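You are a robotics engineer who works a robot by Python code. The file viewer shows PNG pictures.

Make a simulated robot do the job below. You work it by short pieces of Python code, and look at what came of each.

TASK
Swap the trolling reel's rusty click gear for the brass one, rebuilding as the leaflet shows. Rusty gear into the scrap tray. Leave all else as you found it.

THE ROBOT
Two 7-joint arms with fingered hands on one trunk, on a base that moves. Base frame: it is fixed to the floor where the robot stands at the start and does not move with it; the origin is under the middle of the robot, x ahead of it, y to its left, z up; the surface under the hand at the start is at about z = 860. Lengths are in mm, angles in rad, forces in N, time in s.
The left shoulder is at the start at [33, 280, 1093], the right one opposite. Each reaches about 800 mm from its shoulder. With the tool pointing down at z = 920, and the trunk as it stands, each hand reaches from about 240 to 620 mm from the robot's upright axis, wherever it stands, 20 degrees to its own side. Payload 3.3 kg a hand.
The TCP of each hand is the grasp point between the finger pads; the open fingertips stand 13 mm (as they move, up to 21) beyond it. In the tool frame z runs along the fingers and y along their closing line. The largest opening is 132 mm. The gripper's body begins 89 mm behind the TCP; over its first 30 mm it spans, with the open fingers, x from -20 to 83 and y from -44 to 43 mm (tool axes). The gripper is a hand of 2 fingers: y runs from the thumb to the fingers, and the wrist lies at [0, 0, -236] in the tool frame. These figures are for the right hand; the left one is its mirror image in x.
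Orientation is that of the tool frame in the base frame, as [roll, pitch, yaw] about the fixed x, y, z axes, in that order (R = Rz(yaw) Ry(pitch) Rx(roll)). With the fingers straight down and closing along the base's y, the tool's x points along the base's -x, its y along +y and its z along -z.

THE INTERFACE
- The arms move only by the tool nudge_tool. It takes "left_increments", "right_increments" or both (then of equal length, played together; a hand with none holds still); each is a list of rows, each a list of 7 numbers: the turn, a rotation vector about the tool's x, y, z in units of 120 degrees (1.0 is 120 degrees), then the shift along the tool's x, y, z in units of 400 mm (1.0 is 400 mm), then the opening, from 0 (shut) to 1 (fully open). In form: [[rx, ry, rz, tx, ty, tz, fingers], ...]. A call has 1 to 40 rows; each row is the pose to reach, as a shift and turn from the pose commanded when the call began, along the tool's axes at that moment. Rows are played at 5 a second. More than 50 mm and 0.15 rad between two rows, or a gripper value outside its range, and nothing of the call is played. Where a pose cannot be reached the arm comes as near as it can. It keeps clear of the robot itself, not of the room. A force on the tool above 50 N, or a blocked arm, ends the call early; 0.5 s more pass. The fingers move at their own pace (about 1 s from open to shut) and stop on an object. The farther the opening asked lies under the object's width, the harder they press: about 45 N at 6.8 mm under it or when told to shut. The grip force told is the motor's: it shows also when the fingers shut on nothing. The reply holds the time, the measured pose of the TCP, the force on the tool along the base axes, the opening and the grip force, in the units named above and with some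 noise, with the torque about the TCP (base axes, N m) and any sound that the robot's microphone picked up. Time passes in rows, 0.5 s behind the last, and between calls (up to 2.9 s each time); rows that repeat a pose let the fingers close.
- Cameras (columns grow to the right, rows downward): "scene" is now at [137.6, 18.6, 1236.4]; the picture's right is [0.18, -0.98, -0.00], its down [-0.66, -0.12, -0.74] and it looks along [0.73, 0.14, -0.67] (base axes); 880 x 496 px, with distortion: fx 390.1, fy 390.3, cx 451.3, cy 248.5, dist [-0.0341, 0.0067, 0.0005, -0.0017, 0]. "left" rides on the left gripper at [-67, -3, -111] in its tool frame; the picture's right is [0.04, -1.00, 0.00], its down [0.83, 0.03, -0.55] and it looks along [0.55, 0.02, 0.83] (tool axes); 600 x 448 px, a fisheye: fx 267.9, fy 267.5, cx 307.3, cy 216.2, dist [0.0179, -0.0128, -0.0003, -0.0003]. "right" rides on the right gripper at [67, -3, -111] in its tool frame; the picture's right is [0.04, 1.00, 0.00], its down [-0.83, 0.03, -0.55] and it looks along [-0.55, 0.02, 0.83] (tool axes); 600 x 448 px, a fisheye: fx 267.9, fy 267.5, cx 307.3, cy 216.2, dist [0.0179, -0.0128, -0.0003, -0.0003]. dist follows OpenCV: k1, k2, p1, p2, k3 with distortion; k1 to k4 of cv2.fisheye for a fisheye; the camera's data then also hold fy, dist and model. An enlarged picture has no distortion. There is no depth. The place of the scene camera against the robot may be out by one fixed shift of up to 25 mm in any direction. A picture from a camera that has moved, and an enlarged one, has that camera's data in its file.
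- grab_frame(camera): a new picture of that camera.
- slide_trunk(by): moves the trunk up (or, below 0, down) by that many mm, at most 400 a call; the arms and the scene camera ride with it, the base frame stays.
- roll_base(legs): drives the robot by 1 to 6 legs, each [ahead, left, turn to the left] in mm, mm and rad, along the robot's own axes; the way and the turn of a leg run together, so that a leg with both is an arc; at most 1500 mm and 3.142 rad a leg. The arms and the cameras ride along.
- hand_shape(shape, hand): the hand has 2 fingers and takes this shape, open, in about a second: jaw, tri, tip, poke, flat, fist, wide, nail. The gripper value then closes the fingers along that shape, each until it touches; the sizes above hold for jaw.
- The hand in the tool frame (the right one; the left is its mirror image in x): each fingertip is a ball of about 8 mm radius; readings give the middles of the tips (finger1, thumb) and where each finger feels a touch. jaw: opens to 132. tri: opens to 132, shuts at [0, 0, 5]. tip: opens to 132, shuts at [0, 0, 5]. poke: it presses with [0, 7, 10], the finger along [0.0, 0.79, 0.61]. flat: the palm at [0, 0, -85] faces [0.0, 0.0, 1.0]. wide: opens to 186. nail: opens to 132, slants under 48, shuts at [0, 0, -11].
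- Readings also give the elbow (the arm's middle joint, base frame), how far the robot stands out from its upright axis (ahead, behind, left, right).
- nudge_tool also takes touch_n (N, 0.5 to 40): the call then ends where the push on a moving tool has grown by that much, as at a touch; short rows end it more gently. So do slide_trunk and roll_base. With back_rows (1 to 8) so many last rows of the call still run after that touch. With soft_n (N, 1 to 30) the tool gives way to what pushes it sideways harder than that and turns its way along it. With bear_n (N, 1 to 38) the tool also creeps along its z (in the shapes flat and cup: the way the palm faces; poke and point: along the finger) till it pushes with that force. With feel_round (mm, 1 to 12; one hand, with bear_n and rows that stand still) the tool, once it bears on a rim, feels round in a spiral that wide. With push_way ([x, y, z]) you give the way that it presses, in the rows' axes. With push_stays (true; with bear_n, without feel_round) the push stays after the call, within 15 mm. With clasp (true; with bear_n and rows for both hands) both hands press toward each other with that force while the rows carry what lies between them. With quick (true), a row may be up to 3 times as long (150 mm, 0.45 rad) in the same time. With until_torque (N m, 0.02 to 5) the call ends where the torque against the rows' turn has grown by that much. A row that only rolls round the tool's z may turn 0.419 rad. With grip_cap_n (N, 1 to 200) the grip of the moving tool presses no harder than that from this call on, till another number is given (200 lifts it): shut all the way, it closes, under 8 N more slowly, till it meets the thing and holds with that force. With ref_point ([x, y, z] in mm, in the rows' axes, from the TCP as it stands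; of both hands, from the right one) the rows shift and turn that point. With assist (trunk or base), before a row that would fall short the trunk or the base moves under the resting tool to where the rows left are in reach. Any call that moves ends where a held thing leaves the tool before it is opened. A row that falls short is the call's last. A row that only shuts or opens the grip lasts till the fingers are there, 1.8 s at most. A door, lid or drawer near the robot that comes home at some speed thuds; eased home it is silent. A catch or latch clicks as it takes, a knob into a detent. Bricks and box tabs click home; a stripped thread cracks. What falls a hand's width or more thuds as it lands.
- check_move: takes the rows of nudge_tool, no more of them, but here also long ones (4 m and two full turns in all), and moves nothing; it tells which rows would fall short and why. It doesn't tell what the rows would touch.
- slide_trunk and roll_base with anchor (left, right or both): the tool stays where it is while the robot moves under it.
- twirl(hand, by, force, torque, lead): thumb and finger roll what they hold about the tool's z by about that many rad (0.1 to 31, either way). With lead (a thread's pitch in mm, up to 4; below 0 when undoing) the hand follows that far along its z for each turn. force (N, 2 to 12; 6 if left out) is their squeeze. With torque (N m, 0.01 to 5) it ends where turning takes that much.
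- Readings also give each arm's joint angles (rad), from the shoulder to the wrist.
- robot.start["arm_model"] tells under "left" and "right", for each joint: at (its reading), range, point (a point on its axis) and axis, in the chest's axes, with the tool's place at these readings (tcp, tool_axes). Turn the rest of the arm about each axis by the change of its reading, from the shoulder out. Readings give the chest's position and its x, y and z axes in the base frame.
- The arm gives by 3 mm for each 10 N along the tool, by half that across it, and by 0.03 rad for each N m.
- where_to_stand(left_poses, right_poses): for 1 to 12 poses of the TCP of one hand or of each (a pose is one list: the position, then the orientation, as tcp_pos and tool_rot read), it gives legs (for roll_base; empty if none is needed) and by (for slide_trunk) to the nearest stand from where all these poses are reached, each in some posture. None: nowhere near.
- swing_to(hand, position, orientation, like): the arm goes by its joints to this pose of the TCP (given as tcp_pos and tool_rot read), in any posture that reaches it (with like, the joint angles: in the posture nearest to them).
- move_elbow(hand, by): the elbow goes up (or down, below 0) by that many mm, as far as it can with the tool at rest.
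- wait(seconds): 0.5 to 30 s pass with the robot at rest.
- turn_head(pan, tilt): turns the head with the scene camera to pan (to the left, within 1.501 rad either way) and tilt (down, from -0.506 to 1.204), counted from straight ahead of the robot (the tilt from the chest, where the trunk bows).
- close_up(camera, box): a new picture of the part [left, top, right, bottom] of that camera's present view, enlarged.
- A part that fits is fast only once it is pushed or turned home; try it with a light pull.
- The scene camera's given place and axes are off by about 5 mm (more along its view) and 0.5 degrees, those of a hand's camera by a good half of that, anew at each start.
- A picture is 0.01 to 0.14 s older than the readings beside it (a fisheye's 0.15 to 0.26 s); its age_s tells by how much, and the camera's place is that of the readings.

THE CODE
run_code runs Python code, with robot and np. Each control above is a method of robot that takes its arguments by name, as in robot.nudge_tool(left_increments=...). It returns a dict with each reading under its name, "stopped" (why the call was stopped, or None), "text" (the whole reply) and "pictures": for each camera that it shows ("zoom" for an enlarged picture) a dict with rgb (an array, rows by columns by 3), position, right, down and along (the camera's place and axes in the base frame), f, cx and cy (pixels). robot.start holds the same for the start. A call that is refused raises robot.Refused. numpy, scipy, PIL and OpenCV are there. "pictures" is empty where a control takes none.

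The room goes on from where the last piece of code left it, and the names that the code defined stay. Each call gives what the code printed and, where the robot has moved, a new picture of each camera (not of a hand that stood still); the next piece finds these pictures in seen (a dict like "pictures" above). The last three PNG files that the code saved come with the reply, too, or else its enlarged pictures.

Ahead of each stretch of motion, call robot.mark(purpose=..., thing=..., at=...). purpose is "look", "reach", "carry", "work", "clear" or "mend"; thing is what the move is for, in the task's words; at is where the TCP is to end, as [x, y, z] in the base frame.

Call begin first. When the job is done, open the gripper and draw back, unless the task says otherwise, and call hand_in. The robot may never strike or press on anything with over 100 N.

Request:
begin()

```text
The code runs in /workdir/runs/start0.
clock: 0.0
left_tcp_pos: [400.1, 89.4, 1084.4]
left_tool_rot: [-3.141, -0.001, 3.141]
left_wrist_force: [-0.4, -0.1, 0.1]
left_moment: [0.0, 0.02, 0.02]
left_gripper_width: 131.9
left_finger_force: 0.0
left_shape: jaw
left_fingertips: [[0.1, 74.0, 5.0], [0.0, -74.9, 5.1]]
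left_joint angles: [2.683, -0.216, -2.354, 1.122, -1.264, 1.333, -2.042]
left_elbow: [189.1, 196.4, 1324.3]
right_tcp_pos: [366.4, -184.6, 1096.3]
right_tool_rot: [-3.141, -0.001, -3.141]
right_wrist_force: [0.6, -0.5, 0.1]
right_moment: [0.04, 0.01, -0.03]
right_gripper_width: 132.0
right_finger_force: 0.1
right_shape: jaw
right_fingertips: [[-0.1, 73.8, 4.5], [0.5, -74.0, 5.0]]
right_joint angles: [2.758, 0.134, -2.196, 1.449, -1.463, 1.131, 0.995]
right_elbow: [175.6, -296.0, 1349.3]
trunk travel left (down, up): [-375.0, 386.0]
robot x, y, heading: [4.7, 0.9, 0.001]
stands out: [491.0, 280.0, 341.0, 368.0]
chest position: [17.1, -0.1, 1094.8]
chest axes: [[0.9978, 0.0, -0.067], [0.0, 1.0, 0.0006], [0.067, -0.0006, 0.9978]]
head pan, tilt: [0.183, 0.73]
at 0 s; pictures: scene, right, left
```

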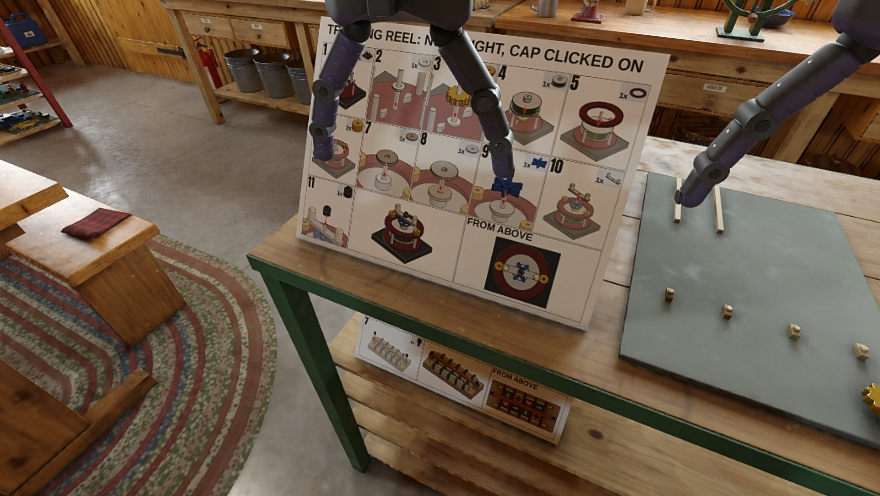

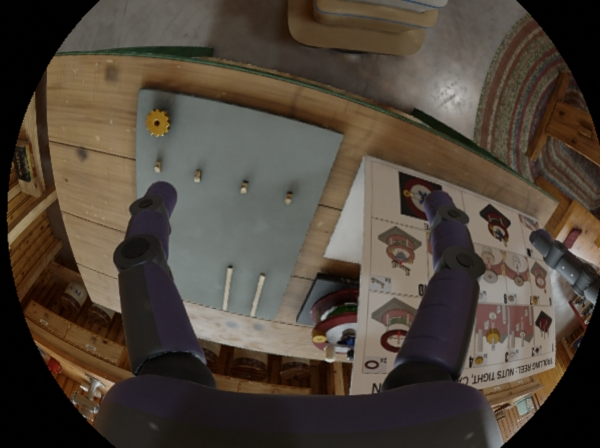

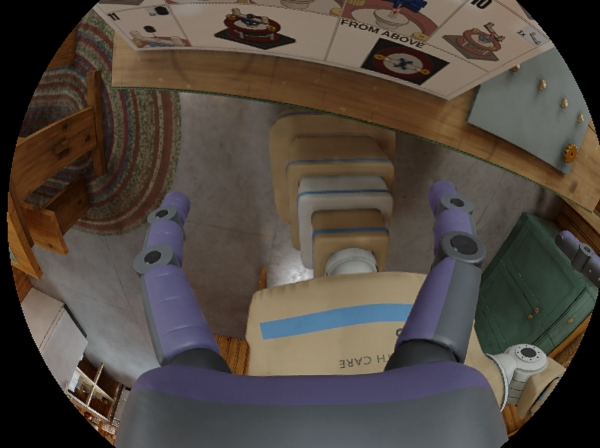

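```python
import numpy as np, cv2, json
from PIL import Image
print(robot.start.keys())
print(json.dumps(robot.start['arm_model'],default=str)[:3000])
for k,p in robot.start['pictures'].items():
    print(k,{a:b for a,b in p.items() if a!='rgb'})
r=robot.close_up(camera='scene',box=[290,10,680,340])
print(r['text'])
```

```text
dict_keys(['stopped', 'text', 'clock', 'left_tcp_pos', 'left_tool_rot', 'left_wrist_force', 'left_moment', 'left_gripper_width', 'left_finger_force', 'left_shape', 'left_fingertips', 'left_joint angles', 'left_elbow', 'right_tcp_pos', 'right_tool_rot', 'right_wrist_force', 'right_moment', 'right_gripper_width', 'right_finger_force', 'right_shape', 'right_fingertips', 'right_joint angles', 'right_elbow', 'trunk travel left (down, up)', 'robot x, y, heading', 'stands out', 'chest position', 'chest axes', 'head pan, tilt', 'pictures', 'arm_model'])
{"left": {"at": [2.68222, -0.2166, -2.35427, 1.12225, -1.26414, 1.33343, -2.04151], "range": [[-1.15192, 2.96706], [-0.40143, 2.56563], [-2.56563, 2.56563], [0.03491, 2.51327], [-1.46608, 1.46608], [-2.00713, 2.00713], [-3.00197, 3.00197]], "point": [[16.1, 214.8, 0.6], [16.1, 280.8, 0.6], [53.6, 262.1, 77.2], [157.3, 198.8, 243.3], [299.3, 59.9, 266.7], [361.7, 91.1, 254.4], [365.5, 91.0, 199.5]], "axis": [[0.0, -1.0, 0.0006], [-0.8979, 0.0003, 0.4402], [-0.4299, 0.2145, -0.877], [0.703, 0.6891, -0.1761], [-0.1418, -0.1069, -0.9841], [-0.4523, 0.8913, -0.0317], [-0.0693, 0.0003, 0.9976]], "slides": [false, false, false, false, false, false, false], "tcp": [378.0, 91.0, 18.6], "tool_axes": [[-0.9976, 0.0002, -0.0693], [0.0002, 1.0, -0.0003], [0.0693, -0.0003, -0.9976]]}, "right": {"at": [2.75832, 0.13404, -2.19632, 1.44793, -1.46276, 1.13115, 0.99554], "range": [[-1.15192, 2.96706], [-0.40143, 2.56563], [-2.56563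, 2.56563], [0.03491, 2.51327], [-1.46608, 1.46608], [-2.00713, 2.00713], [-3.00197, 3.00197]], "point": [[16.1, -213.5, 0.9], [16.1, -279.6, 0.9], [48.2, -291.2, 81.3], [139.6, -295.6, 265.7], [271.6, -147.5, 291.3], [327.3, -182.4, 265.0], [331.1, -182.5, 210.2]], "axis": [[0.0, -1.0, 0.0006], [0.9287, -0.0002, -0.3707], [0.3674, -0.1332, 0.9205], [-0.7239, 0.5805, 0.3729], [0.293, -0.2306, 0.9279], [0.5429, 0.839, 0.0371], [0.0698, -0.0011, -0.9976]], "slides": [false, false, false, false, false, false, false], "tcp": [343.8, -182.7, 29.3], "tool_axes": [[-0.9976, 0.0001, -0.0698], [0.0002, 1.0, -0.0011], [0.0698, -0.0011, -0.9976]]}}
scene {'position': array([ 137.6,   18.6, 1236.4]), 'right': array([ 0.1831, -0.9831, -0.0012]), 'down': array([-0.6582, -0.1217, -0.7429]), 'along': array([ 0.7302,  0.1368, -0.6694]), 'f': 390.1, 'cx': 451.3, 'cy': 248.5, 'fy': 390.3, 'dist': array([-0.0341,  0.0067,  0.0005, -0.0017,  0.    ]), 'model': 'radial', 'age_s': 0.037}
right {'position': array([ 297.8, -185.9, 1208.6]), 'right': array([-4.050e-02,  9.992e-01,  8.000e-04]), 'down': array([0.8328, 0.0332, 0.5527]), 'along': array([ 0.5522,  0.023 , -0.8333]), 'f': 267.9, 'cx': 307.3, 'cy': 216.2, 'fy': 267.5, 'dist': array([ 0.0179, -0.0128, -0.0003, -0.0003]), 'model': 'fisheye', 'age_s': 0.158}
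left {'position': array([ 466.5,   86.5, 1194.6]), 'right': array([-0.043 , -0.9991, -0.0023]), 'down': array([-0.8321,  0.0345,  0.5537]), 'along': array([-0.5531,  0.0258, -0.8327]), 'f': 267.9, 'cx': 307.3, 'cy': 216.2, 'fy': 267.5, 'dist': array([ 0.0179, -0.0128, -0.0003, -0.0003]), 'model': 'fisheye', 'age_s': 0.242}
1.47 times; it has an f, cx and cy of its own
at 0 s; pictures: 002_zoom.png
```

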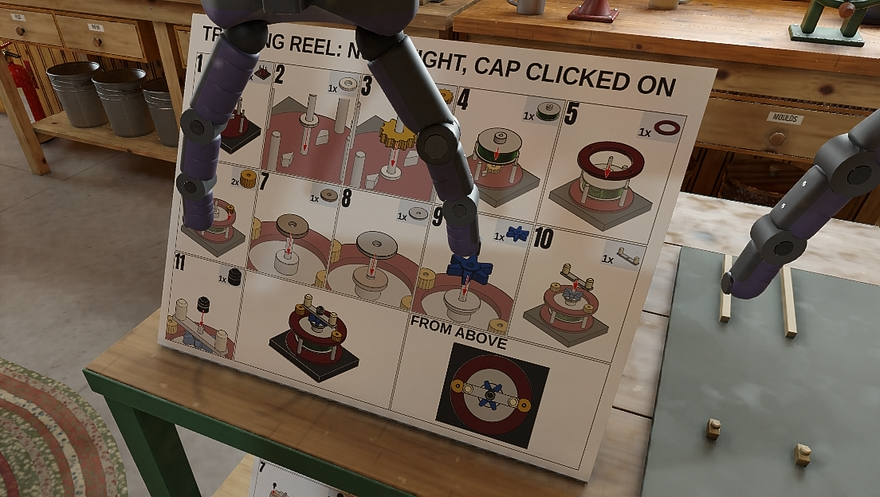

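```python
def save(p,name):
    Image.fromarray(p['rgb']).save(name)
for i,b in enumerate([[360,40,520,140],[490,50,650,150],[340,120,500,220]]):
    r=robot.close_up(camera='scene',box=b); save(r['pictures']['zoom'],f'z{i}.png')
```

```text
at 0 s; pictures: z0.png, z1.png, z2.png
```

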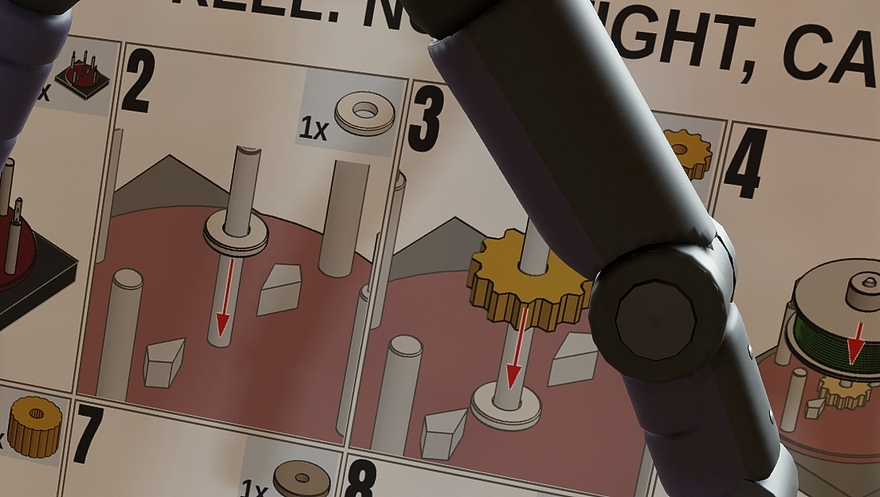

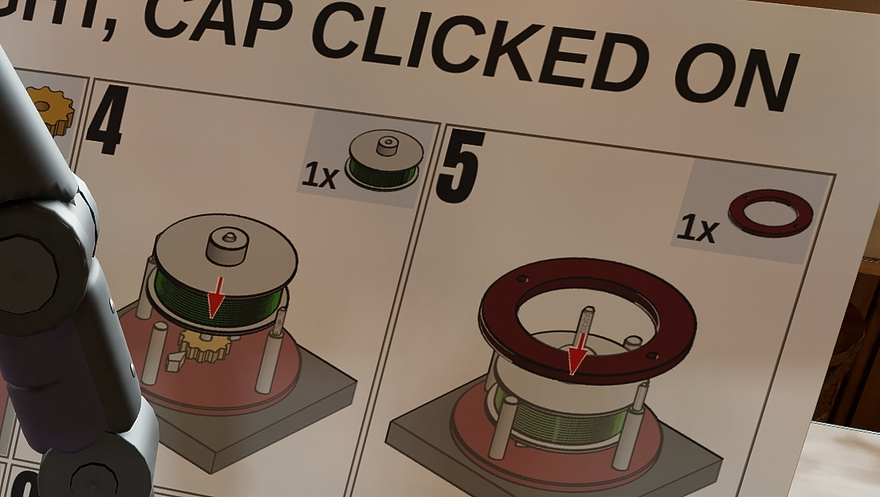

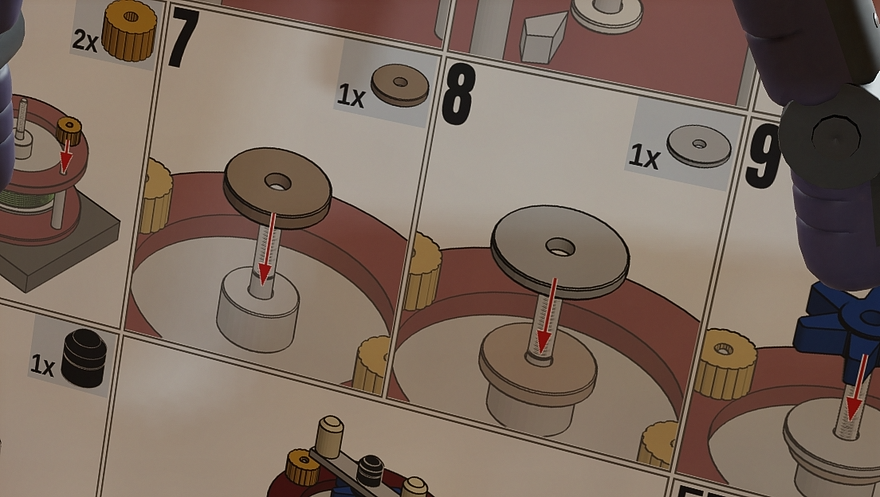

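```python
for i,(c,b) in enumerate([('scene',[460,140,640,250]),('scene',[340,195,590,320]),('right',[270,250,400,380])]):
    r=robot.close_up(camera=c,box=b); save(r['pictures']['zoom'],f'z{i}.png')
```

```text
at 0 s; pictures: z0.png, z1.png, z2.png
```

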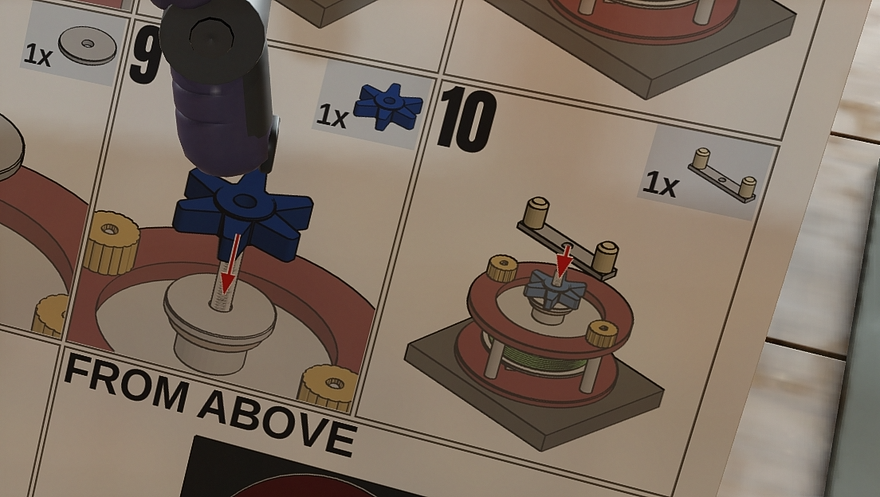

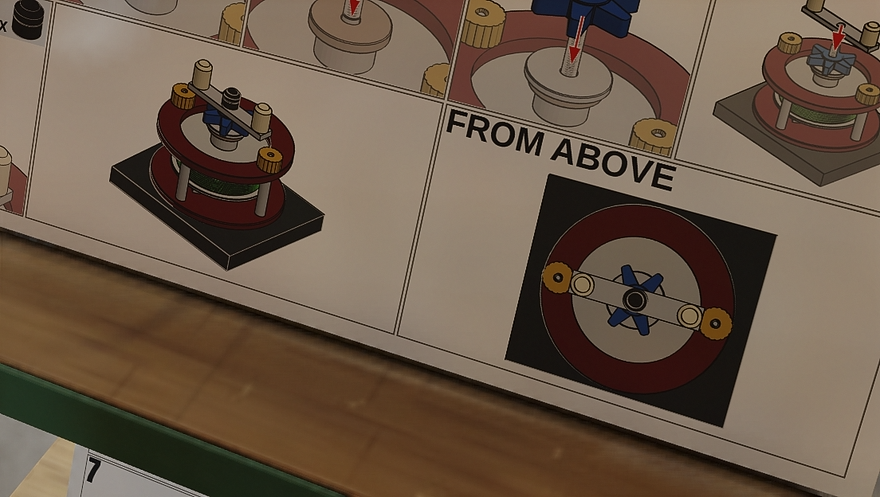

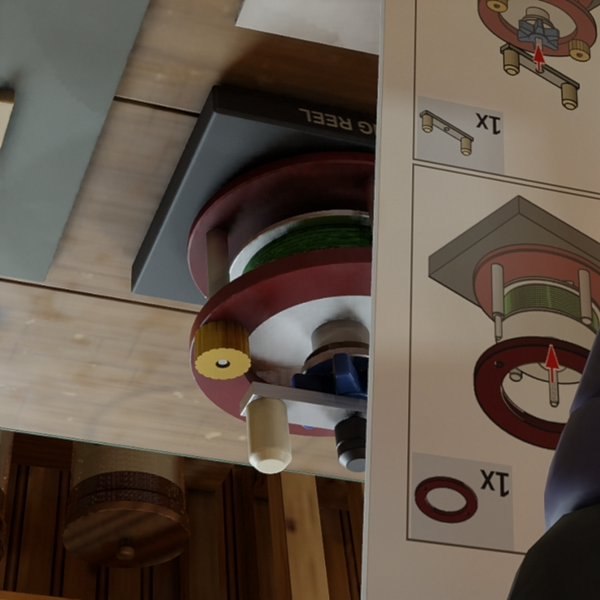

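```python
from scipy.spatial.transform import Rotation as Rot
def ray(p,u,v):
    f=p['f']; fy=p.get('fy',f)
    K=np.array([[f,0,p['cx']],[0,fy,p['cy']],[0,0,1.]])
    m=p.get('model'); d=p.get('dist')
    pt=np.array([[[u,v]]],float)
    if m=='fisheye':
        x,y=cv2.fisheye.undistortPoints(pt,K,np.array(d,float).reshape(4,1))[0,0]
    elif d is not None and m=='radial':
        x,y=cv2.undistortPoints(pt,K,np.array(d,float))[0,0]
    else:
        x,y=(u-p['cx'])/f,(v-p['cy'])/fy
    w=np.array(p['along'])+x*np.array(p['right'])+y*np.array(p['down'])
    return np.array(p['position'],float),w/np.linalg.norm(w)
def onz(p,u,v,z):
    o,d=ray(p,u,v); return o+d*(z-o[2])/d[2]
def proj(p,X):
    X=np.atleast_2d(np.array(X,float))-p['position']
    c=np.stack([X@p['right'],X@p['down'],X@p['along']],1)
    f=p['f']; fy=p.get('fy',f)
    K=np.array([[f,0,p['cx']],[0,fy,p['cy']],[0,0,1.]])
    m=p.get('model'); d=p.get('dist')
    if m=='fisheye':
        return cv2.fisheye.projectPoints(c.reshape(-1,1,3),np.zeros(3),np.zeros(3),K,np.array(d,float).reshape(4,1))[0].reshape(-1,2)
    dd=np.array(d,float) if (d is not None and m=='radial') else np.zeros(5)
    return cv2.projectPoints(c,np.zeros(3),np.zeros(3),K,dd)[0].reshape(-1,2)
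def tri(obs):
    A=np.zeros((3,3));b=np.zeros(3);rs=[]
    for p,u,v in obs:
        o,d=ray(p,u,v);M=np.eye(3)-np.outer(d,d);A+=M;b+=M@o;rs.append((o,M))
    X=np.linalg.solve(A,b)
    return X,[round(float(np.linalg.norm(M@(X-o))),1) for o,M in rs]
np.set_printoptions(precision=1,suppress=True)
S0=robot.start['pictures']
robot.mark(purpose='look',thing='bench, reel and scrap tray',at=robot.start['right_tcp_pos'])
r=robot.turn_head(pan=-0.55,tilt=0.65)
print(r['text'])
```

```text
clock: 1.5
left_tcp_pos: [400.5, 89.3, 1084.6]
left_tool_rot: [3.14, -0.001, 3.141]
left_wrist_force: [0.9, -1.4, -0.5]
left_moment: [0.02, 0.0, -0.01]
left_gripper_width: 131.9
left_finger_force: 0.0
left_shape: jaw
left_fingertips: [[0.1, 74.0, 5.0], [0.0, -74.9, 5.1]]
left_joint angles: [2.683, -0.222, -2.361, 1.119, -1.26, 1.34, -2.044]
left_elbow: [190.1, 200.2, 1324.7]
right_tcp_pos: [366.8, -184.4, 1096.3]
right_tool_rot: [-3.141, -0.003, -3.141]
right_wrist_force: [-0.2, -0.5, 0.2]
right_moment: [0.0, -0.02, 0.0]
right_gripper_width: 132.0
right_finger_force: 0.1
right_shape: jaw
right_fingertips: [[-0.1, 73.8, 4.5], [0.5, -74.0, 5.0]]
right_joint angles: [2.758, 0.133, -2.199, 1.445, -1.463, 1.133, 0.993]
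right_elbow: [176.2, -296.8, 1348.1]
trunk travel left (down, up): [-375.0, 386.0]
robot x, y, heading: [4.7, 0.9, 0.001]
stands out: [491.0, 280.0, 342.0, 367.0]
chest position: [17.1, -0.2, 1094.8]
chest axes: [[0.9978, 0.0, -0.067], [0.0, 1.0, 0.0006], [0.067, -0.0006, 0.9978]]
head pan, tilt: [-0.55, 0.651]
at 1 s; pictures: scene
```

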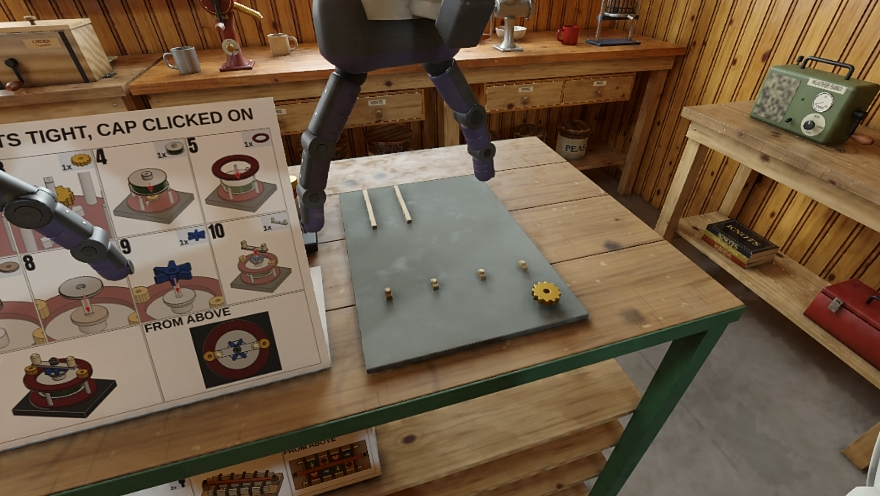

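```python
S1=r['pictures']['scene']
print({a:b for a,b in S1.items() if a!='rgb'})
for n,(u,v) in dict(tabFR=(745,307),tabBR=(537,137),matFL=(367,370),matFR=(588,316),matBL=(340,193),matBR=(481,174),gear=(546,292),leafR=(330,368),r1=(389,298),r2=(435,288),r3=(482,278),r4=(523,268),d1=(375,228),d1b=(365,191),d2=(409,222),d2b=(396,187)).items():
    print(n,onz(S1,u,v,860))
for n,(u,v) in dict(tabFL=(247,255),leafL=(297,238),leafR=(586,331),matFL=(619,355)).items():
    print(n,onz(S0['scene'],u,v,860))
print(tri([(S0['scene'],669,55),(S1,273,98)]))
print(tri([(S0['scene'],586,331),(S1,330,368),(S0['right'],365,155)]))
print(tri([(S1,546,291),(S0['right'],158,122),(S0['left'],571,153)]))
print(onz(S0['right'],297,323,860),onz(S0['right'],318,273,860))
for i,(c,b) in enumerate([('scene',[350,240,600,330]),('scene',[270,160,430,270]),('scene',[0,90,290,260])]):
    r=robot.close_up(camera=c,box=b); save(r['pictures']['zoom'],f'z{i}.png')
```

```text
Traceback (most recent call last):
  File "code5", line 2, in <module>
    S1=r['pictures']['scene']
       ~~~~~~~~~~~~~^^^^^^^^^
KeyError: 'scene'
at 1 s; pictures: none, as the robot has not moved
```

```python
S1=robot.grab_frame(camera='scene')['pictures']['scene']
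print({a:b for a,b in S1.items() if a!='rgb'})
for n,(u,v) in dict(tabFR=(745,307),tabBR=(537,137),matFL=(367,370),matFR=(588,316),matBL=(340,193),matBR=(481,174),gear=(546,292),leafR=(330,368),r1=(389,298),r2=(435,288),r3=(482,278),r4=(523,268),d1=(375,228),d1b=(365,191),d2=(409,222),d2b=(396,187)).items():
    print(n,onz(S1,u,v,860))
for n,(u,v) in dict(tabFL=(247,255),leafL=(297,238),leafR=(586,331),matFL=(619,355)).items():
    print(n,onz(S0['scene'],u,v,860))
print(tri([(S0['scene'],669,55),(S1,273,98)]))
print(tri([(S0['scene'],586,331),(S1,330,368),(S0['right'],365,155)]))
print(tri([(S1,546,291),(S0['right'],158,122),(S0['left'],571,153)]))
print(onz(S0['right'],297,323,860),onz(S0['right'],318,273,860))
for i,(c,b) in enumerate([('scene',[370,240,590,330]),('scene',[270,160,430,270]),('scene',[0,90,290,260])]):
    r=robot.close_up(camera=c,box=b); save(r['pictures']['zoom'],f'z{i}.png')
```

```text
{'position': array([ 127.7,  -57.9, 1244.9]), 'right': array([-0.5, -0.9,  0. ]), 'down': array([-0.5,  0.3, -0.8]), 'along': array([ 0.7, -0.4, -0.6]), 'f': 390.1, 'cx': 451.3, 'cy': 248.5, 'fy': 390.3, 'dist': array([-0.,  0.,  0., -0.,  0.]), 'model': 'radial', 'age_s': 0.022}
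tabFR [ 230.4 -598.4  860. ]
tabBR [ 846.3 -761.4  860. ]
matFL [ 409.5 -117.   860. ]
matFR [ 334.8 -398.9  860. ]
matBL [ 826.3 -226.2  860. ]
matBR [ 747.8 -514.   860. ]
gear [ 398.8 -382.4  860. ]
leafR [434.3 -81.2 860. ]
r1 [ 504.1 -187.5  860. ]
r2 [ 488.3 -252.1  860. ]
r3 [ 470.8 -321.9  860. ]
r4 [ 456.8 -388.5  860. ]
d1 [ 674.7 -237.9  860. ]
d1b [ 807.7 -271.8  860. ]
d2 [ 660.7 -296.8  860. ]
d2b [ 790.3 -332.1  860. ]
tabFL [481.7 379.4 860. ]
leafL [529.4 326.2 860. ]
leafR [434.9 -86.4 860. ]
matFL [ 408.1 -120.8  860. ]
(array([ 568.3, -115.2, 1127.4]), [0.5, 0.5])
(array([433.7, -88.7, 854.4]), [4.6, 8.3, 12.1])
(array([ 374.4, -367.7,  888.7]), [9.7, 11.6, 3.2])
[ 822.7 -187.9  860. ] [ 654.2 -151.4  860. ]
at 1 s; pictures: z0.png, z1.png, z2.png
```

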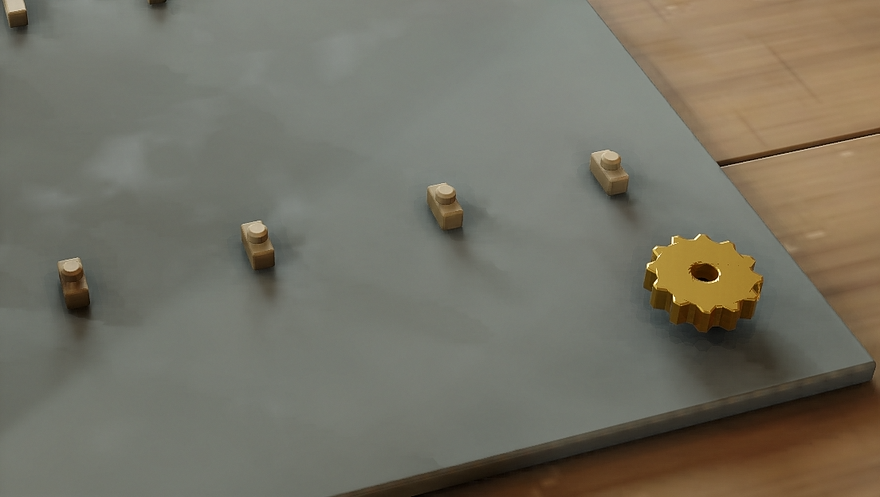

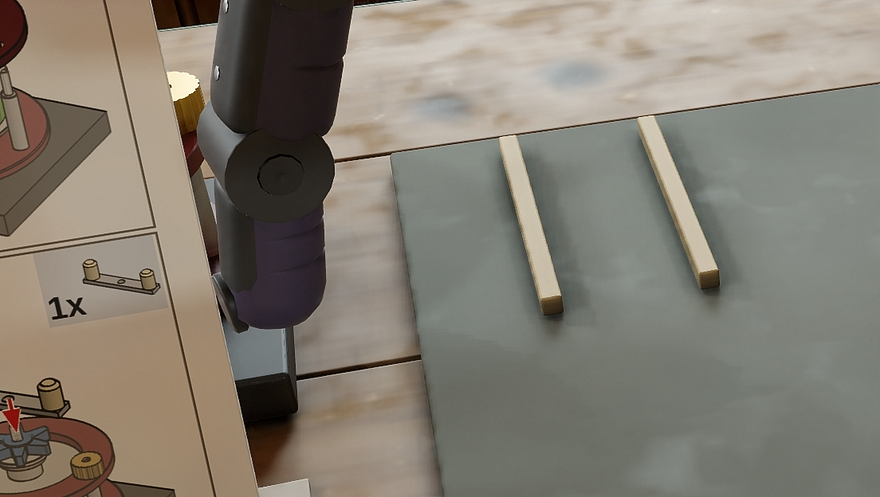

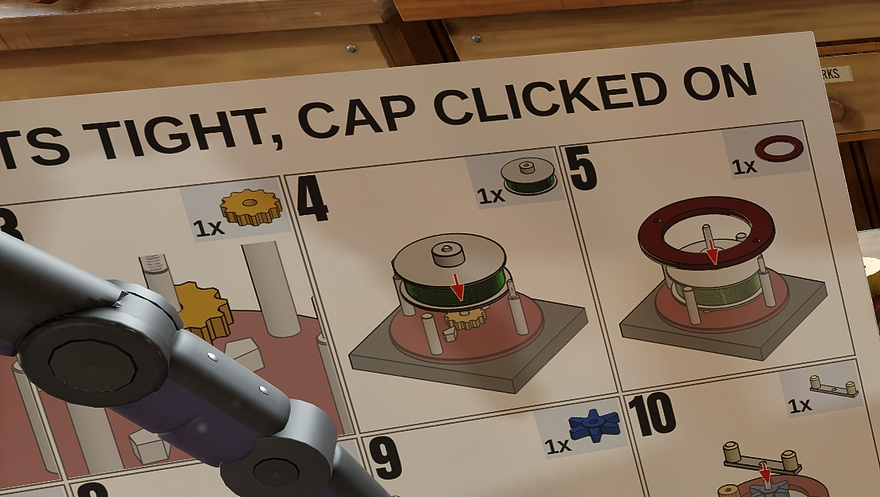

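```python
np.set_printoptions(precision=3,suppress=True)
def P(x,y,z,yaw=0): return [x,y,z,np.pi,0,np.pi+yaw]
for nm,kw in dict(
  R=dict(right_poses=[P(760,-87,900,-.25),P(760,-87,1060,-.25)]),
  L=dict(left_poses=[P(760,-87,900,-.25),P(760,-87,1060,-.25)]),
  Rall=dict(right_poses=[P(760,-87,900,-.25),P(760,-87,1060,-.25),P(385,-372,885,-.25),P(500,-187,885,-.25),P(730,-280,885,-.25)]),
  Lall=dict(left_poses=[P(760,-87,900,-.25),P(760,-87,1060,-.25),P(385,-372,885,-.25),P(500,-187,885,-.25),P(730,-280,885,-.25)]),
).items():
    try:
        r=robot.where_to_stand(**kw); print(nm,r['text'])
    except Exception as e: print(nm,e)
for i,(c,b) in enumerate([('right',[260,0,480,110]),('left',[230,80,440,300]),('scene',[380,0,880,280])]):
    r=robot.close_up(camera=c,box=b); save(r['pictures']['zoom'],f'z{i}.png')
```

```text
R legs: [[75.0, 0.0, 0.0], [0.0, 0.0, 1.047]]
by: 100.0
L legs: [[75.0, -150.0, 0.0], [0.0, 0.0, -1.047]]
by: 100.0
Rall legs: [[150.0, 150.0, 0.0], [0.0, 0.0, 0.524]]
by: 100.0
Lall legs: [[75.0, -150.0, 0.0], [0.0, 0.0, -1.047]]
by: 100.0
at 1 s; pictures: scene, z0.png, z1.png, z2.png
```

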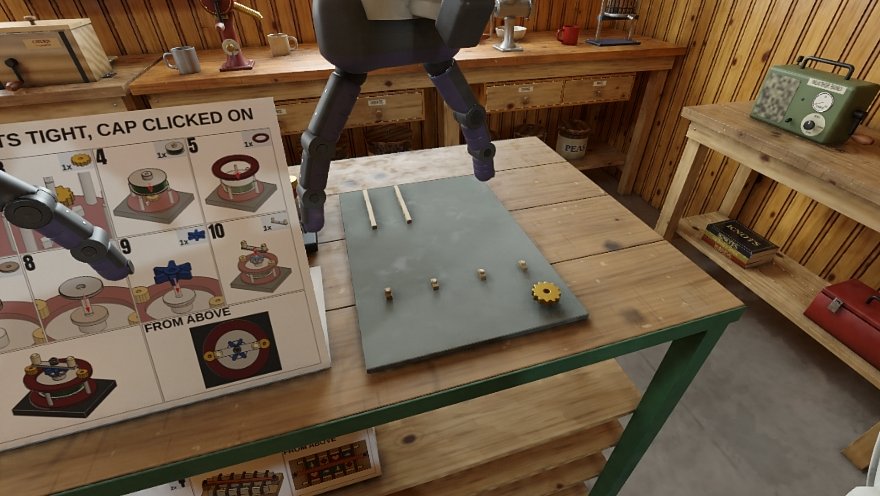

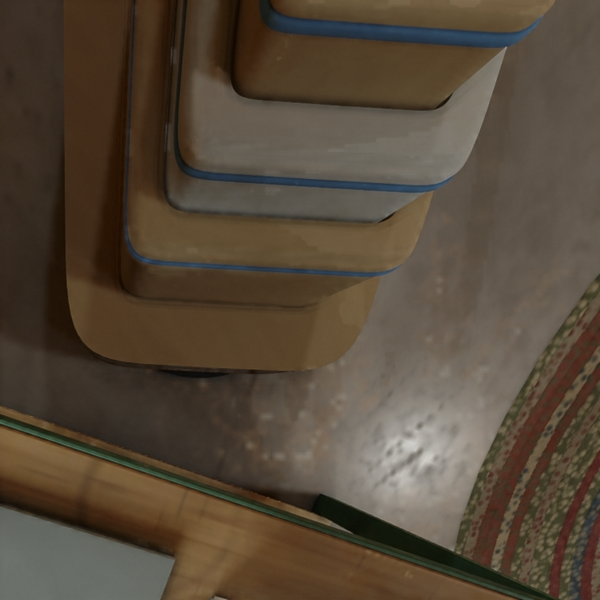

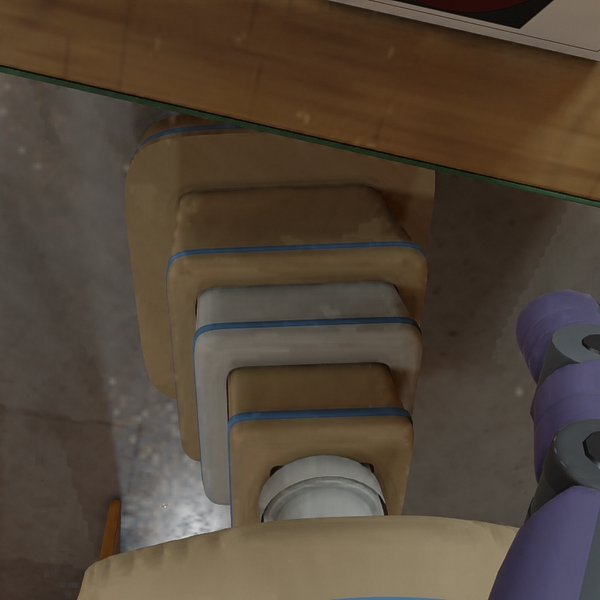

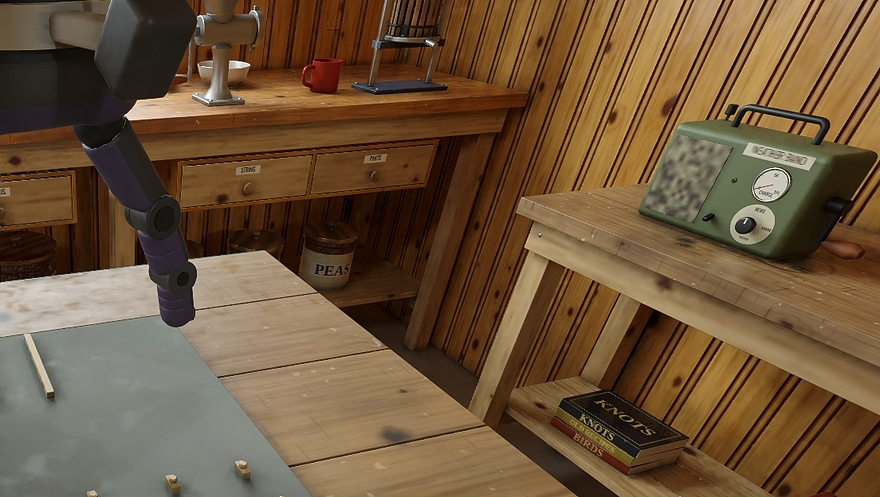

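```python
np.set_printoptions(precision=1,suppress=True)
O=np.array([481.7,379.4,0]); Dv=np.array([0.9685,-0.249,0]); Vv=np.array([0.249,0.9685,0]); Zv=np.array([0,0,1.])
def tf(X): X=np.array(X,float); return np.array([(X-O)@Dv,(X-O)@Vv,X[2]])
def ft(d,v,z): return O+d*Dv+v*Vv+z*Zv
print('back bench leg',tf(onz(S1,624,199,0)), 'side bench?',tf(onz(S1,655,240,0)))
print('back bench left leg',tf(onz(S0['scene'],220,124,0)))
print('FL leg',tf(onz(S0['scene'],362,472,0)))
print('stool',tf(onz(S0['scene'],186,305,0)),tf(onz(S0['scene'],157,385,0)))
for z in (150,250,350,450,550):
    print(z,'shelf',tf(onz(S0['scene'],330,345,z)),tf(onz(S0['scene'],560,480,z)),'| base',onz(S0['right'],295,42,z),onz(S0['right'],415,55,z),onz(S0['right'],287,20,z),onz(S0['left'],272,130,z),onz(S0['left'],300,113,z))
AM=robot.start['arm_model']
def fk(side,q):
    m=AM[side]; T=np.eye(4); pts=[]
    for i in range(7):
        a=np.array(m['axis'][i]); a/=np.linalg.norm(a); p=np.array(m['point'][i])
        pts.append(T[:3,:3]@p+T[:3,3])
        R=Rot.from_rotvec(a*(q[i]-m['at'][i])).as_matrix(); Ti=np.eye(4);Ti[:3,:3]=R;Ti[:3,3]=p-R@p
        T=T@Ti
    return T[:3,:3]@np.array(m['tcp'])+T[:3,3], T[:3,:3]@np.array(m['tool_axes']).T, np.array(pts)
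for s in ('left','right'):
    print(fk(s,[0,0,0,0.0,0,0,0]))
    print(fk(s,AM[s]['at'])[1])
```

```text
back bench leg [ 1491.  -2193.1     0. ] side bench? [ 1065.3 -2078.4     0. ]
back bench left leg [1534.8 2303.5    0. ]
FL leg [  9.  -29.6   0. ]
stool [223.9 991.3   0. ] [-66.7 770.3   0. ]
150 shelf [254.1 236.  150. ] [ 172.7 -544.1  150. ] | base [ 233.2 -232.8  150. ] [233.2 229.7 150. ] [ 146.4 -264.9  150. ] [191.2 241.6 150. ] [254.3 126.4 150. ]
250 shelf [208.3 174.2 250. ] [ 134.4 -534.1  250. ] | base [ 239.3 -228.4  250. ] [239.3 190.4 250. ] [ 160.7 -257.5  250. ] [217.6 226.8 250. ] [274.6 122.6 250. ]
350 shelf [162.5 112.4 350. ] [  96.1 -524.1  350. ] | base [ 245.4 -224.   350. ] [245.4 151.2 350. ] [ 175. -250.  350.] [243.9 211.9 350. ] [294.9 118.8 350. ]
450 shelf [116.7  50.7 450. ] [  57.8 -514.   450. ] | base [ 251.5 -219.5  450. ] [251.5 111.9 450. ] [ 189.3 -242.5  450. ] [270.3 197.1 450. ] [315.2 115.  450. ]
550 shelf [ 70.9 -11.1 550. ] [  19.5 -504.   550. ] | base [ 257.6 -215.1  550. ] [257.6  72.6 550. ] [ 203.6 -235.1  550. ] [296.6 182.2 550. ] [335.6 111.1 550. ]
(array([  19. ,  280.3, -795.8]), array([[-0.,  1.,  0.],
       [ 1.,  0., -0.],
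       [-0.,  0., -1.]]), array([[  16.1,  214.8,    0.6],
       [  16.1,  280.8,    0.5],
       [  16.5,  280.8,  -86.8],
       [  45.5,  280.6, -290.5],
       [  17.9,  280.4, -488.6],
       [  18.1,  280.4, -559.5],
       [  18.3,  280.4, -614.5]]))
[[-1.   0.   0.1]
 [ 0.   1.  -0. ]
 [-0.1 -0.  -1. ]]
(array([  18.9, -280.1, -795.4]), array([[-0.,  1.,  0.],
       [ 1.,  0., -0.],
       [-0.,  0., -1.]]), array([[  16.1, -213.5,    0.9],
       [  16.1, -279.6,    1. ],
       [  16.4, -279.6,  -86.4],
       [  45.4, -279.8, -290.2],
       [  17.8, -279.9, -488.3],
       [  18.1, -280. , -559.1],
       [  18.3, -280. , -614. ]]))
[[-1.   0.   0.1]
 [ 0.   1.  -0. ]
 [-0.1 -0.  -1. ]]
at 1 s; pictures: none, as the robot has not moved
```

```python
import time
from scipy.optimize import least_squares
_A={s:(np.array([np.array(a)/np.linalg.norm(a) for a in AM[s]['axis']]),np.array(AM[s]['point']),np.array(AM[s]['at']),np.array(AM[s]['range']),np.array(AM[s]['tcp']),np.array(AM[s]['tool_axes']).T) for s in ('left','right')}
def rod(a,t):
    K=np.array([[0,-a[2],a[1]],[a[2],0,-a[0]],[-a[1],a[0],0]]); return np.eye(3)+np.sin(t)*K+(1-np.cos(t))*K@K
def fkj(s,q):
    ax,pt,at,rg,tcp,TA=_A[s]; R=np.eye(3); t=np.zeros(3); P=[];Ax=[]
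    for i in range(7):
        P.append(R@pt[i]+t); Ax.append(R@ax[i]); Ri=rod(ax[i],q[i]-at[i]); t=t+R@(pt[i]-Ri@pt[i]); R=R@Ri
    return R@tcp+t,R@TA,np.array(P),np.array(Ax)
def ik(s,p,Rt,q0,n=120,cen=0.03):
    rg=_A[s][3]; q=np.array(q0,float); mid=rg.mean(1); hw=(rg[:,1]-rg[:,0])/2
    for it in range(n):
        x,R,P,Ax=fkj(s,q); e=np.r_[(p-x)/300,Rot.from_matrix(Rt@R.T).as_rotvec()]
        J=np.vstack([np.cross(Ax,x-P).T/300,Ax.T]); Jp=J.T@np.linalg.inv(J@J.T+2e-3*np.eye(6))
        u=(q-mid)/hw; g=-u**7/hw*(1.0 if it<n-20 else 0)
        dq=Jp@e+(np.eye(7)-np.linalg.pinv(J)@J)@g*0.3
        m=np.abs(dq).max(); dq*=min(1,0.3/max(m,1e-9)); q=np.clip(q+dq,rg[:,0],rg[:,1])
    x,R,P,Ax=fkj(s,q)
    return q,np.linalg.norm(p-x)+300*np.linalg.norm(Rot.from_matrix(Rt@R.T).as_rotvec()),np.min(np.minimum(q-rg[:,0],rg[:,1]-q)),P
def Rz(a): return Rot.from_euler('z',a).as_matrix()
RD=np.diag([-1.,1,-1])
CH=np.array(robot.start['chest axes']).T
def stand_eval(s,ad,av,hd,lift,pts):
    # table frame
    C=np.array([ad,av,0])+Rz(hd)@np.array([12.4,-1,1094.8+lift]); RC=Rz(hd)@CH
    out=[]
    for nm,X,yaws in pts:
        row=[]
        for y in yaws:
            q,e,m,P=ik(s,RC.T@(np.array(X)-C),RC.T@Rz(y)@RD,_A[s][2],n=70)
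            Pw=(RC@P.T).T+C
            seg=np.vstack([np.linspace(Pw[i],Pw[j],12) for i,j in ((1,3),(3,5))])
            cl=np.min(np.sqrt((seg[:,0]-207)**2+np.maximum(0,-457-seg[:,1])**2+np.maximum(0,seg[:,2]-1127)**2))
            row.append('X%d'%e if e>2 else '%.2f/%d'%(m,cl))
        out.append(nm+':'+','.join(row))
    print(s,ad,av,round(hd,2),lift,' '.join(out))
def pts(y): return [('gearR',(389,-382,900),[y]),('top',(389,-382,1070),[y]),('nutL',(389,-322,975),[y]),('r1',(162,-543,890),[y]),('r3',(164,-682,890),[y]),('gear',(100,-755,890),[y]),('dow',(410,-580,890),[y]),('tray',(350,-150,930),[y])]
for y in (0,0.5):
  print('yaw',y)
  for lift in (100,200):
    stand_eval('left',-340,-640,-1.047,lift,pts(y))
    stand_eval('left',-340,-700,-0.8,lift,pts(y))
    stand_eval('left',-285,-560,-1.57,lift,pts(y))
    stand_eval('right',-285,-640,1.57,lift,pts(y))
    stand_eval('right',-340,-470,1.047,lift,pts(y))
for lift in (50,150):
    stand_eval('left',917,-673,1.57,lift,pts(2.5))
    stand_eval('right',917,-520,-1.57,lift,pts(3.14))
    stand_eval('left',972,-300,2.6,lift,pts(3.14))
    stand_eval('right',972,-700,-2.6,lift,pts(3.14))
```

```text
yaw 0
left -340 -640 -1.05 100 gearR:0.52/102 top:X320 nutL:0.50/145 r1:0.11/74 r3:0.12/115 gear:0.26/185 dow:0.14/114 tray:X538
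left -340 -700 -0.8 100 gearR:X206 top:X548 nutL:X1023 r1:X65 r3:0.22/132 gear:0.30/193 dow:X163 tray:X43
left -285 -560 -1.57 100 gearR:X221 top:X886 nutL:X141 r1:X928 r3:X76 gear:X67 dow:0.39/145 tray:X487
right -285 -640 1.57 100 gearR:X24 top:X418 nutL:X34 r1:X116 r3:X781 gear:X800 dow:0.47/228 tray:X395
right -340 -470 1.05 100 gearR:0.01/72 top:X448 nutL:X336 r1:0.11/97 r3:0.19/229 gear:X466 dow:0.08/171 tray:X354
left -340 -640 -1.05 200 gearR:0.24/108 top:0.46/237 nutL:0.55/166 r1:0.31/73 r3:0.30/145 gear:0.32/211 dow:0.38/146 tray:X331
left -340 -700 -0.8 200 gearR:X9 top:X661 nutL:X131 r1:0.30/78 r3:0.32/150 gear:0.34/209 dow:X139 tray:X254
left -285 -560 -1.57 200 gearR:X1427 top:X300 nutL:X181 r1:0.05/83 r3:0.11/184 gear:0.13/244 dow:0.54/174 tray:X692
right -285 -640 1.57 200 gearR:0.30/149 top:X176 nutL:0.13/175 r1:0.07/97 r3:0.08/229 gear:X1440 dow:0.52/231 tray:X278
right -340 -470 1.05 200 gearR:0.03/89 top:X140 nutL:X201 r1:0.32/96 r3:0.37/229 gear:0.26/316 dow:0.36/170 tray:X325
yaw 0.5
left -340 -640 -1.05 100 gearR:X57 top:X148 nutL:0.50/137 r1:0.11/74 r3:0.12/115 gear:0.26/185 dow:0.12/114 tray:X95
left -340 -700 -0.8 100 gearR:X206 top:X600 nutL:X979 r1:X65 r3:0.22/132 gear:0.30/193 dow:X163 tray:X42
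left -285 -560 -1.57 100 gearR:X207 top:X777 nutL:X497 r1:X932 r3:X77 gear:X67 dow:0.39/142 tray:X562
right -285 -640 1.57 100 gearR:X24 top:X418 nutL:X34 r1:X116 r3:X733 gear:X1111 dow:0.47/228 tray:X395
right -340 -470 1.05 100 gearR:0.01/72 top:X448 nutL:X336 r1:0.11/97 r3:0.19/229 gear:X490 dow:0.08/171 tray:X383
left -340 -640 -1.05 200 gearR:0.40/107 top:0.44/236 nutL:0.62/161 r1:0.31/73 r3:0.29/145 gear:0.32/211 dow:0.38/145 tray:X331
left -340 -700 -0.8 200 gearR:X9 top:X199 nutL:X130 r1:0.30/77 r3:0.32/150 gear:0.34/209 dow:X139 tray:X252
left -285 -560 -1.57 200 gearR:X1376 top:X697 nutL:X198 r1:0.05/83 r3:0.11/184 gear:0.13/244 dow:0.53/170 tray:X1288
right -285 -640 1.57 200 gearR:0.30/149 top:X176 nutL:0.13/175 r1:0.07/97 r3:0.08/229 gear:X1425 dow:0.52/231 tray:X314
right -340 -470 1.05 200 gearR:0.03/89 top:X140 nutL:X201 r1:0.32/97 r3:0.37/229 gear:0.26/316 dow:0.36/170 tray:X339
left 917 -673 1.57 50 gearR:X69 top:X239 nutL:X32 r1:0.46/97 r3:X212 gear:X488 dow:0.03/237 tray:X487
right 917 -520 -1.57 50 gearR:0.00/173 top:X1149 nutL:X43 r1:0.45/79 r3:0.39/192 gear:X422 dow:X805 tray:X1143
left 972 -300 2.6 50 gearR:0.23/182 top:X23 nutL:0.15/200 r1:X416 r3:X403 gear:X393 dow:0.04/237 tray:X312
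right 972 -700 -2.6 50 gearR:0.00/182 top:X299 nutL:X191 r1:X368 r3:X382 gear:X409 dow:0.21/237 tray:X1187
left 917 -673 1.57 150 gearR:0.11/176 top:X192 nutL:0.08/200 r1:X3 r3:0.37/228 gear:X164 dow:0.15/237 tray:X339
right 917 -520 -1.57 150 gearR:0.28/177 top:X118 nutL:X169 r1:0.44/80 r3:0.15/196 gear:X99 dow:0.12/215 tray:X291
left 972 -300 2.6 150 gearR:0.30/182 top:0.17/255 nutL:0.27/200 r1:X348 r3:X310 gear:X323 dow:0.21/237 tray:X346
right 972 -700 -2.6 150 gearR:0.18/182 top:X88 nutL:X3 r1:X324 r3:X364 gear:X413 dow:0.29/237 tray:X159
at 1 s; pictures: none, as the robot has not moved
```

```python
def ik(s,p,Rt,q0,marg=0.0,w=0.01):
    rg=_A[s][3]; lo=rg[:,0]+marg; hi=rg[:,1]-marg; q0=np.clip(np.array(q0,float),lo+1e-3,hi-1e-3)
    def f(q):
        x,R,P,Ax=fkj(s,q); return np.r_[(x-p)/300,Rot.from_matrix(R@Rt.T).as_rotvec(),w*(q-q0)]
    def J(q):
        x,R,P,Ax=fkj(s,q); return np.vstack([np.cross(Ax,x-P).T/300,Ax.T,w*np.eye(7)])
    r=least_squares(f,q0,J,bounds=(lo,hi),max_nfev=60); q=r.x
    x,R,P,Ax=fkj(s,q)
    return q,np.linalg.norm(p-x)+300*np.linalg.norm(Rot.from_matrix(Rt@R.T).as_rotvec()),np.min(np.minimum(q-rg[:,0],rg[:,1]-q)),P
def best(s,p,Rt):
    res=None
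    for marg in (0.35,0.2,0.08,0.0):
        q,e,m,P=ik(s,p,Rt,_A[s][2],marg,w=0.003)
        if e<1.5: return q,e,m,P
    return q,e,m,P
def stand_eval(s,ad,av,hd,lift,pts):
    C=np.array([ad,av,0])+Rz(hd)@np.array([12.4,-1,1094.8+lift]); RC=Rz(hd)@CH
    out=[]
    for nm,X,yaws in pts:
        row=[]
        for y in yaws:
            q,e,m,P=best(s,RC.T@(np.array(X)-C),RC.T@Rz(y)@RD)
            Pw=(RC@P.T).T+C
            seg=np.vstack([np.linspace(Pw[i],Pw[j],12) for i,j in ((1,3),(3,5))])
            cl=np.min(np.sqrt((seg[:,0]-207)**2+np.maximum(0,-457-seg[:,1])**2+np.maximum(0,seg[:,2]-1127)**2))
            row.append('X%d'%e if e>2 else '%.2f/%d'%(m,cl))
        out.append(nm+':'+','.join(row))
    print(s,ad,av,round(hd,2),lift,' '.join(out))
for y in (0.3,):
  for lift in (130,200):
    stand_eval('left',-340,-640,-1.047,lift,pts(y))
    stand_eval('left',-340,-700,-1.047,lift,pts(y))
    stand_eval('left',-340,-700,-0.8,lift,pts(y))
    stand_eval('left',-320,-620,-1.25,lift,pts(y))
    stand_eval('left',-285,-560,-1.57,lift,pts(y))
    stand_eval('right',-285,-640,1.57,lift,pts(y))
    stand_eval('right',-340,-470,1.047,lift,pts(y))
for lift in (80,170):
    stand_eval('left',917,-673,1.57,lift,pts(2.5))
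    stand_eval('right',917,-520,-1.57,lift,pts(3.14))
    stand_eval('left',972,-300,2.6,lift,pts(3.14))
    stand_eval('right',972,-700,-2.6,lift,pts(3.14))
```

```text
left -340 -640 -1.05 130 gearR:0.54/106 top:0.35/223 nutL:0.60/152 r1:0.08/64 r3:0.20/139 gear:0.20/220 dow:0.20/125 tray:X19
left -340 -700 -1.05 130 gearR:0.76/101 top:0.41/215 nutL:0.65/138 r1:0.08/76 r3:0.08/117 gear:0.08/227 dow:0.20/135 tray:X67
left -340 -700 -0.8 130 gearR:X11 top:X97 nutL:0.31/131 r1:0.00/72 r3:0.20/157 gear:0.35/214 dow:X13 tray:X45
left -320 -620 -1.25 130 gearR:0.35/107 top:0.20/222 nutL:0.35/153 r1:0.00/76 r3:0.00/112 gear:0.08/223 dow:0.35/136 tray:X194
left -285 -560 -1.57 130 gearR:0.20/141 top:0.00/212 nutL:0.08/175 r1:X32 r3:X12 gear:X13 dow:0.35/140 tray:X36
right -285 -640 1.57 130 gearR:0.57/151 top:X113 nutL:0.00/154 r1:X26 r3:X23 gear:X42 dow:0.35/230 tray:X64
right -340 -470 1.05 130 gearR:0.08/75 top:X37 nutL:X29 r1:0.00/97 r3:0.20/229 gear:0.08/316 dow:0.20/178 tray:X94
left -340 -640 -1.05 200 gearR:0.35/109 top:0.51/238 nutL:0.75/164 r1:0.20/69 r3:0.35/160 gear:0.35/232 dow:0.35/146 tray:X44
left -340 -700 -1.05 200 gearR:0.35/101 top:0.55/234 nutL:0.60/152 r1:0.20/79 r3:0.35/153 gear:0.20/245 dow:0.35/157 tray:X91
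left -340 -700 -0.8 200 gearR:0.00/58 top:X35 nutL:X29 r1:0.35/79 r3:0.35/165 gear:0.35/232 dow:X16 tray:X57
left -320 -620 -1.25 200 gearR:0.40/118 top:0.35/241 nutL:0.35/164 r1:0.17/66 r3:0.20/161 gear:0.20/250 dow:0.35/151 tray:X51
left -285 -560 -1.57 200 gearR:0.20/138 top:0.20/255 nutL:0.11/176 r1:0.05/73 r3:0.11/149 gear:0.08/264 dow:0.36/154 tray:X48
right -285 -640 1.57 200 gearR:0.35/151 top:0.42/254 nutL:0.20/178 r1:0.07/97 r3:0.08/229 gear:X45 dow:0.35/231 tray:X63
right -340 -470 1.05 200 gearR:0.00/95 top:X10 nutL:X22 r1:0.20/96 r3:0.35/229 gear:0.20/316 dow:0.35/177 tray:X97
left 917 -673 1.57 80 gearR:0.00/174 top:X102 nutL:0.00/200 r1:0.35/97 r3:0.35/228 gear:0.20/267 dow:X157 tray:X60
right 917 -520 -1.57 80 gearR:0.08/182 top:X449 nutL:X8 r1:0.35/77 r3:0.51/194 gear:X64 dow:0.00/204 tray:X12
left 972 -300 2.6 80 gearR:0.20/182 top:0.00/255 nutL:0.20/200 r1:X123 r3:X141 gear:X223 dow:0.08/237 tray:X68
right 972 -700 -2.6 80 gearR:0.08/182 top:X100 nutL:X44 r1:X126 r3:X152 gear:X240 dow:0.20/237 tray:X56
left 917 -673 1.57 170 gearR:0.20/179 top:X44 nutL:0.08/200 r1:0.35/97 r3:0.35/228 gear:X26 dow:0.20/236 tray:X52
right 917 -520 -1.57 170 gearR:0.35/178 top:X137 nutL:0.00/200 r1:0.35/80 r3:0.20/199 gear:X34 dow:0.08/204 tray:X2
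left 972 -300 2.6 170 gearR:0.35/182 top:0.20/255 nutL:0.20/200 r1:X125 r3:X140 gear:X225 dow:0.20/237 tray:X68
right 972 -700 -2.6 170 gearR:0.20/182 top:X21 nutL:0.00/200 r1:X129 r3:X158 gear:X248 dow:0.35/237 tray:X33
at 1 s; pictures: none, as the robot has not moved
```

```python
for u,v in [(115,88),(250,96),(400,130),(540,183)]: print('L edge',tf(onz(S0['left'],u,v,860)))
for u,v in [(100,56),(250,70),(400,113),(550,195)]: print('R edge',tf(onz(S0['right'],u,v,860)))
print(tf(onz(S0['right'],342,133,866)),tf(onz(S0['right'],141,89,866)),tf(onz(S1,366,366,866)),tf(onz(S1,588,313,866)))
def overlay(p,X,name,col=(255,0,0),scale=2):
    im=cv2.resize(p['rgb'],None,fx=scale,fy=scale,interpolation=cv2.INTER_CUBIC)
    for u,v in proj(p,X):
        if abs(u)<5000 and abs(v)<5000: cv2.circle(im,(int(round((u+.5)*scale-.5)),int(round((v+.5)*scale-.5))),1,col,-1)
    Image.fromarray(im).save(name)
def rrect(a,b,r,z):
    o=[]
    for sx,sy,t0 in ((1,1,0),(-1,1,90),(-1,-1,180),(1,-1,270)):
        for t in np.radians(np.linspace(t0,t0+90,12)): o.append([4.7+sx*(a-r)+r*np.cos(t),0.9+sy*(b-r)+r*np.sin(t),z])
    o=np.array(o); return np.vstack([np.linspace(o[i],o[(i+1)%len(o)],6) for i in range(len(o))])
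overlay(S0['right'],rrect(275,265,90,220),'z0.png'); overlay(S0['left'],rrect(275,265,90,220),'z1.png')
r=robot.close_up(camera='scene',box=[480,330,880,496]); save(r['pictures']['zoom'],'z2.png')
```

```text
L edge [ -3.4 -22.3 860. ]
L edge [  -0.2 -226.9  860. ]
L edge [  -1.2 -423.5  860. ]
L edge [   0.3 -733.   860. ]
R edge [   0.7 -899.4  860. ]
R edge [  -5.6 -658.2  860. ]
R edge [ -10.3 -455.5  860. ]
R edge [ -7.7 -68.2 860. ]
[  41.5 -521.8  866. ] [  44.  -808.5  866. ] [  54.9 -498.6  866. ] [  51.8 -789.   866. ]
at 1 s; pictures: z0.png, z1.png, z2.png
```

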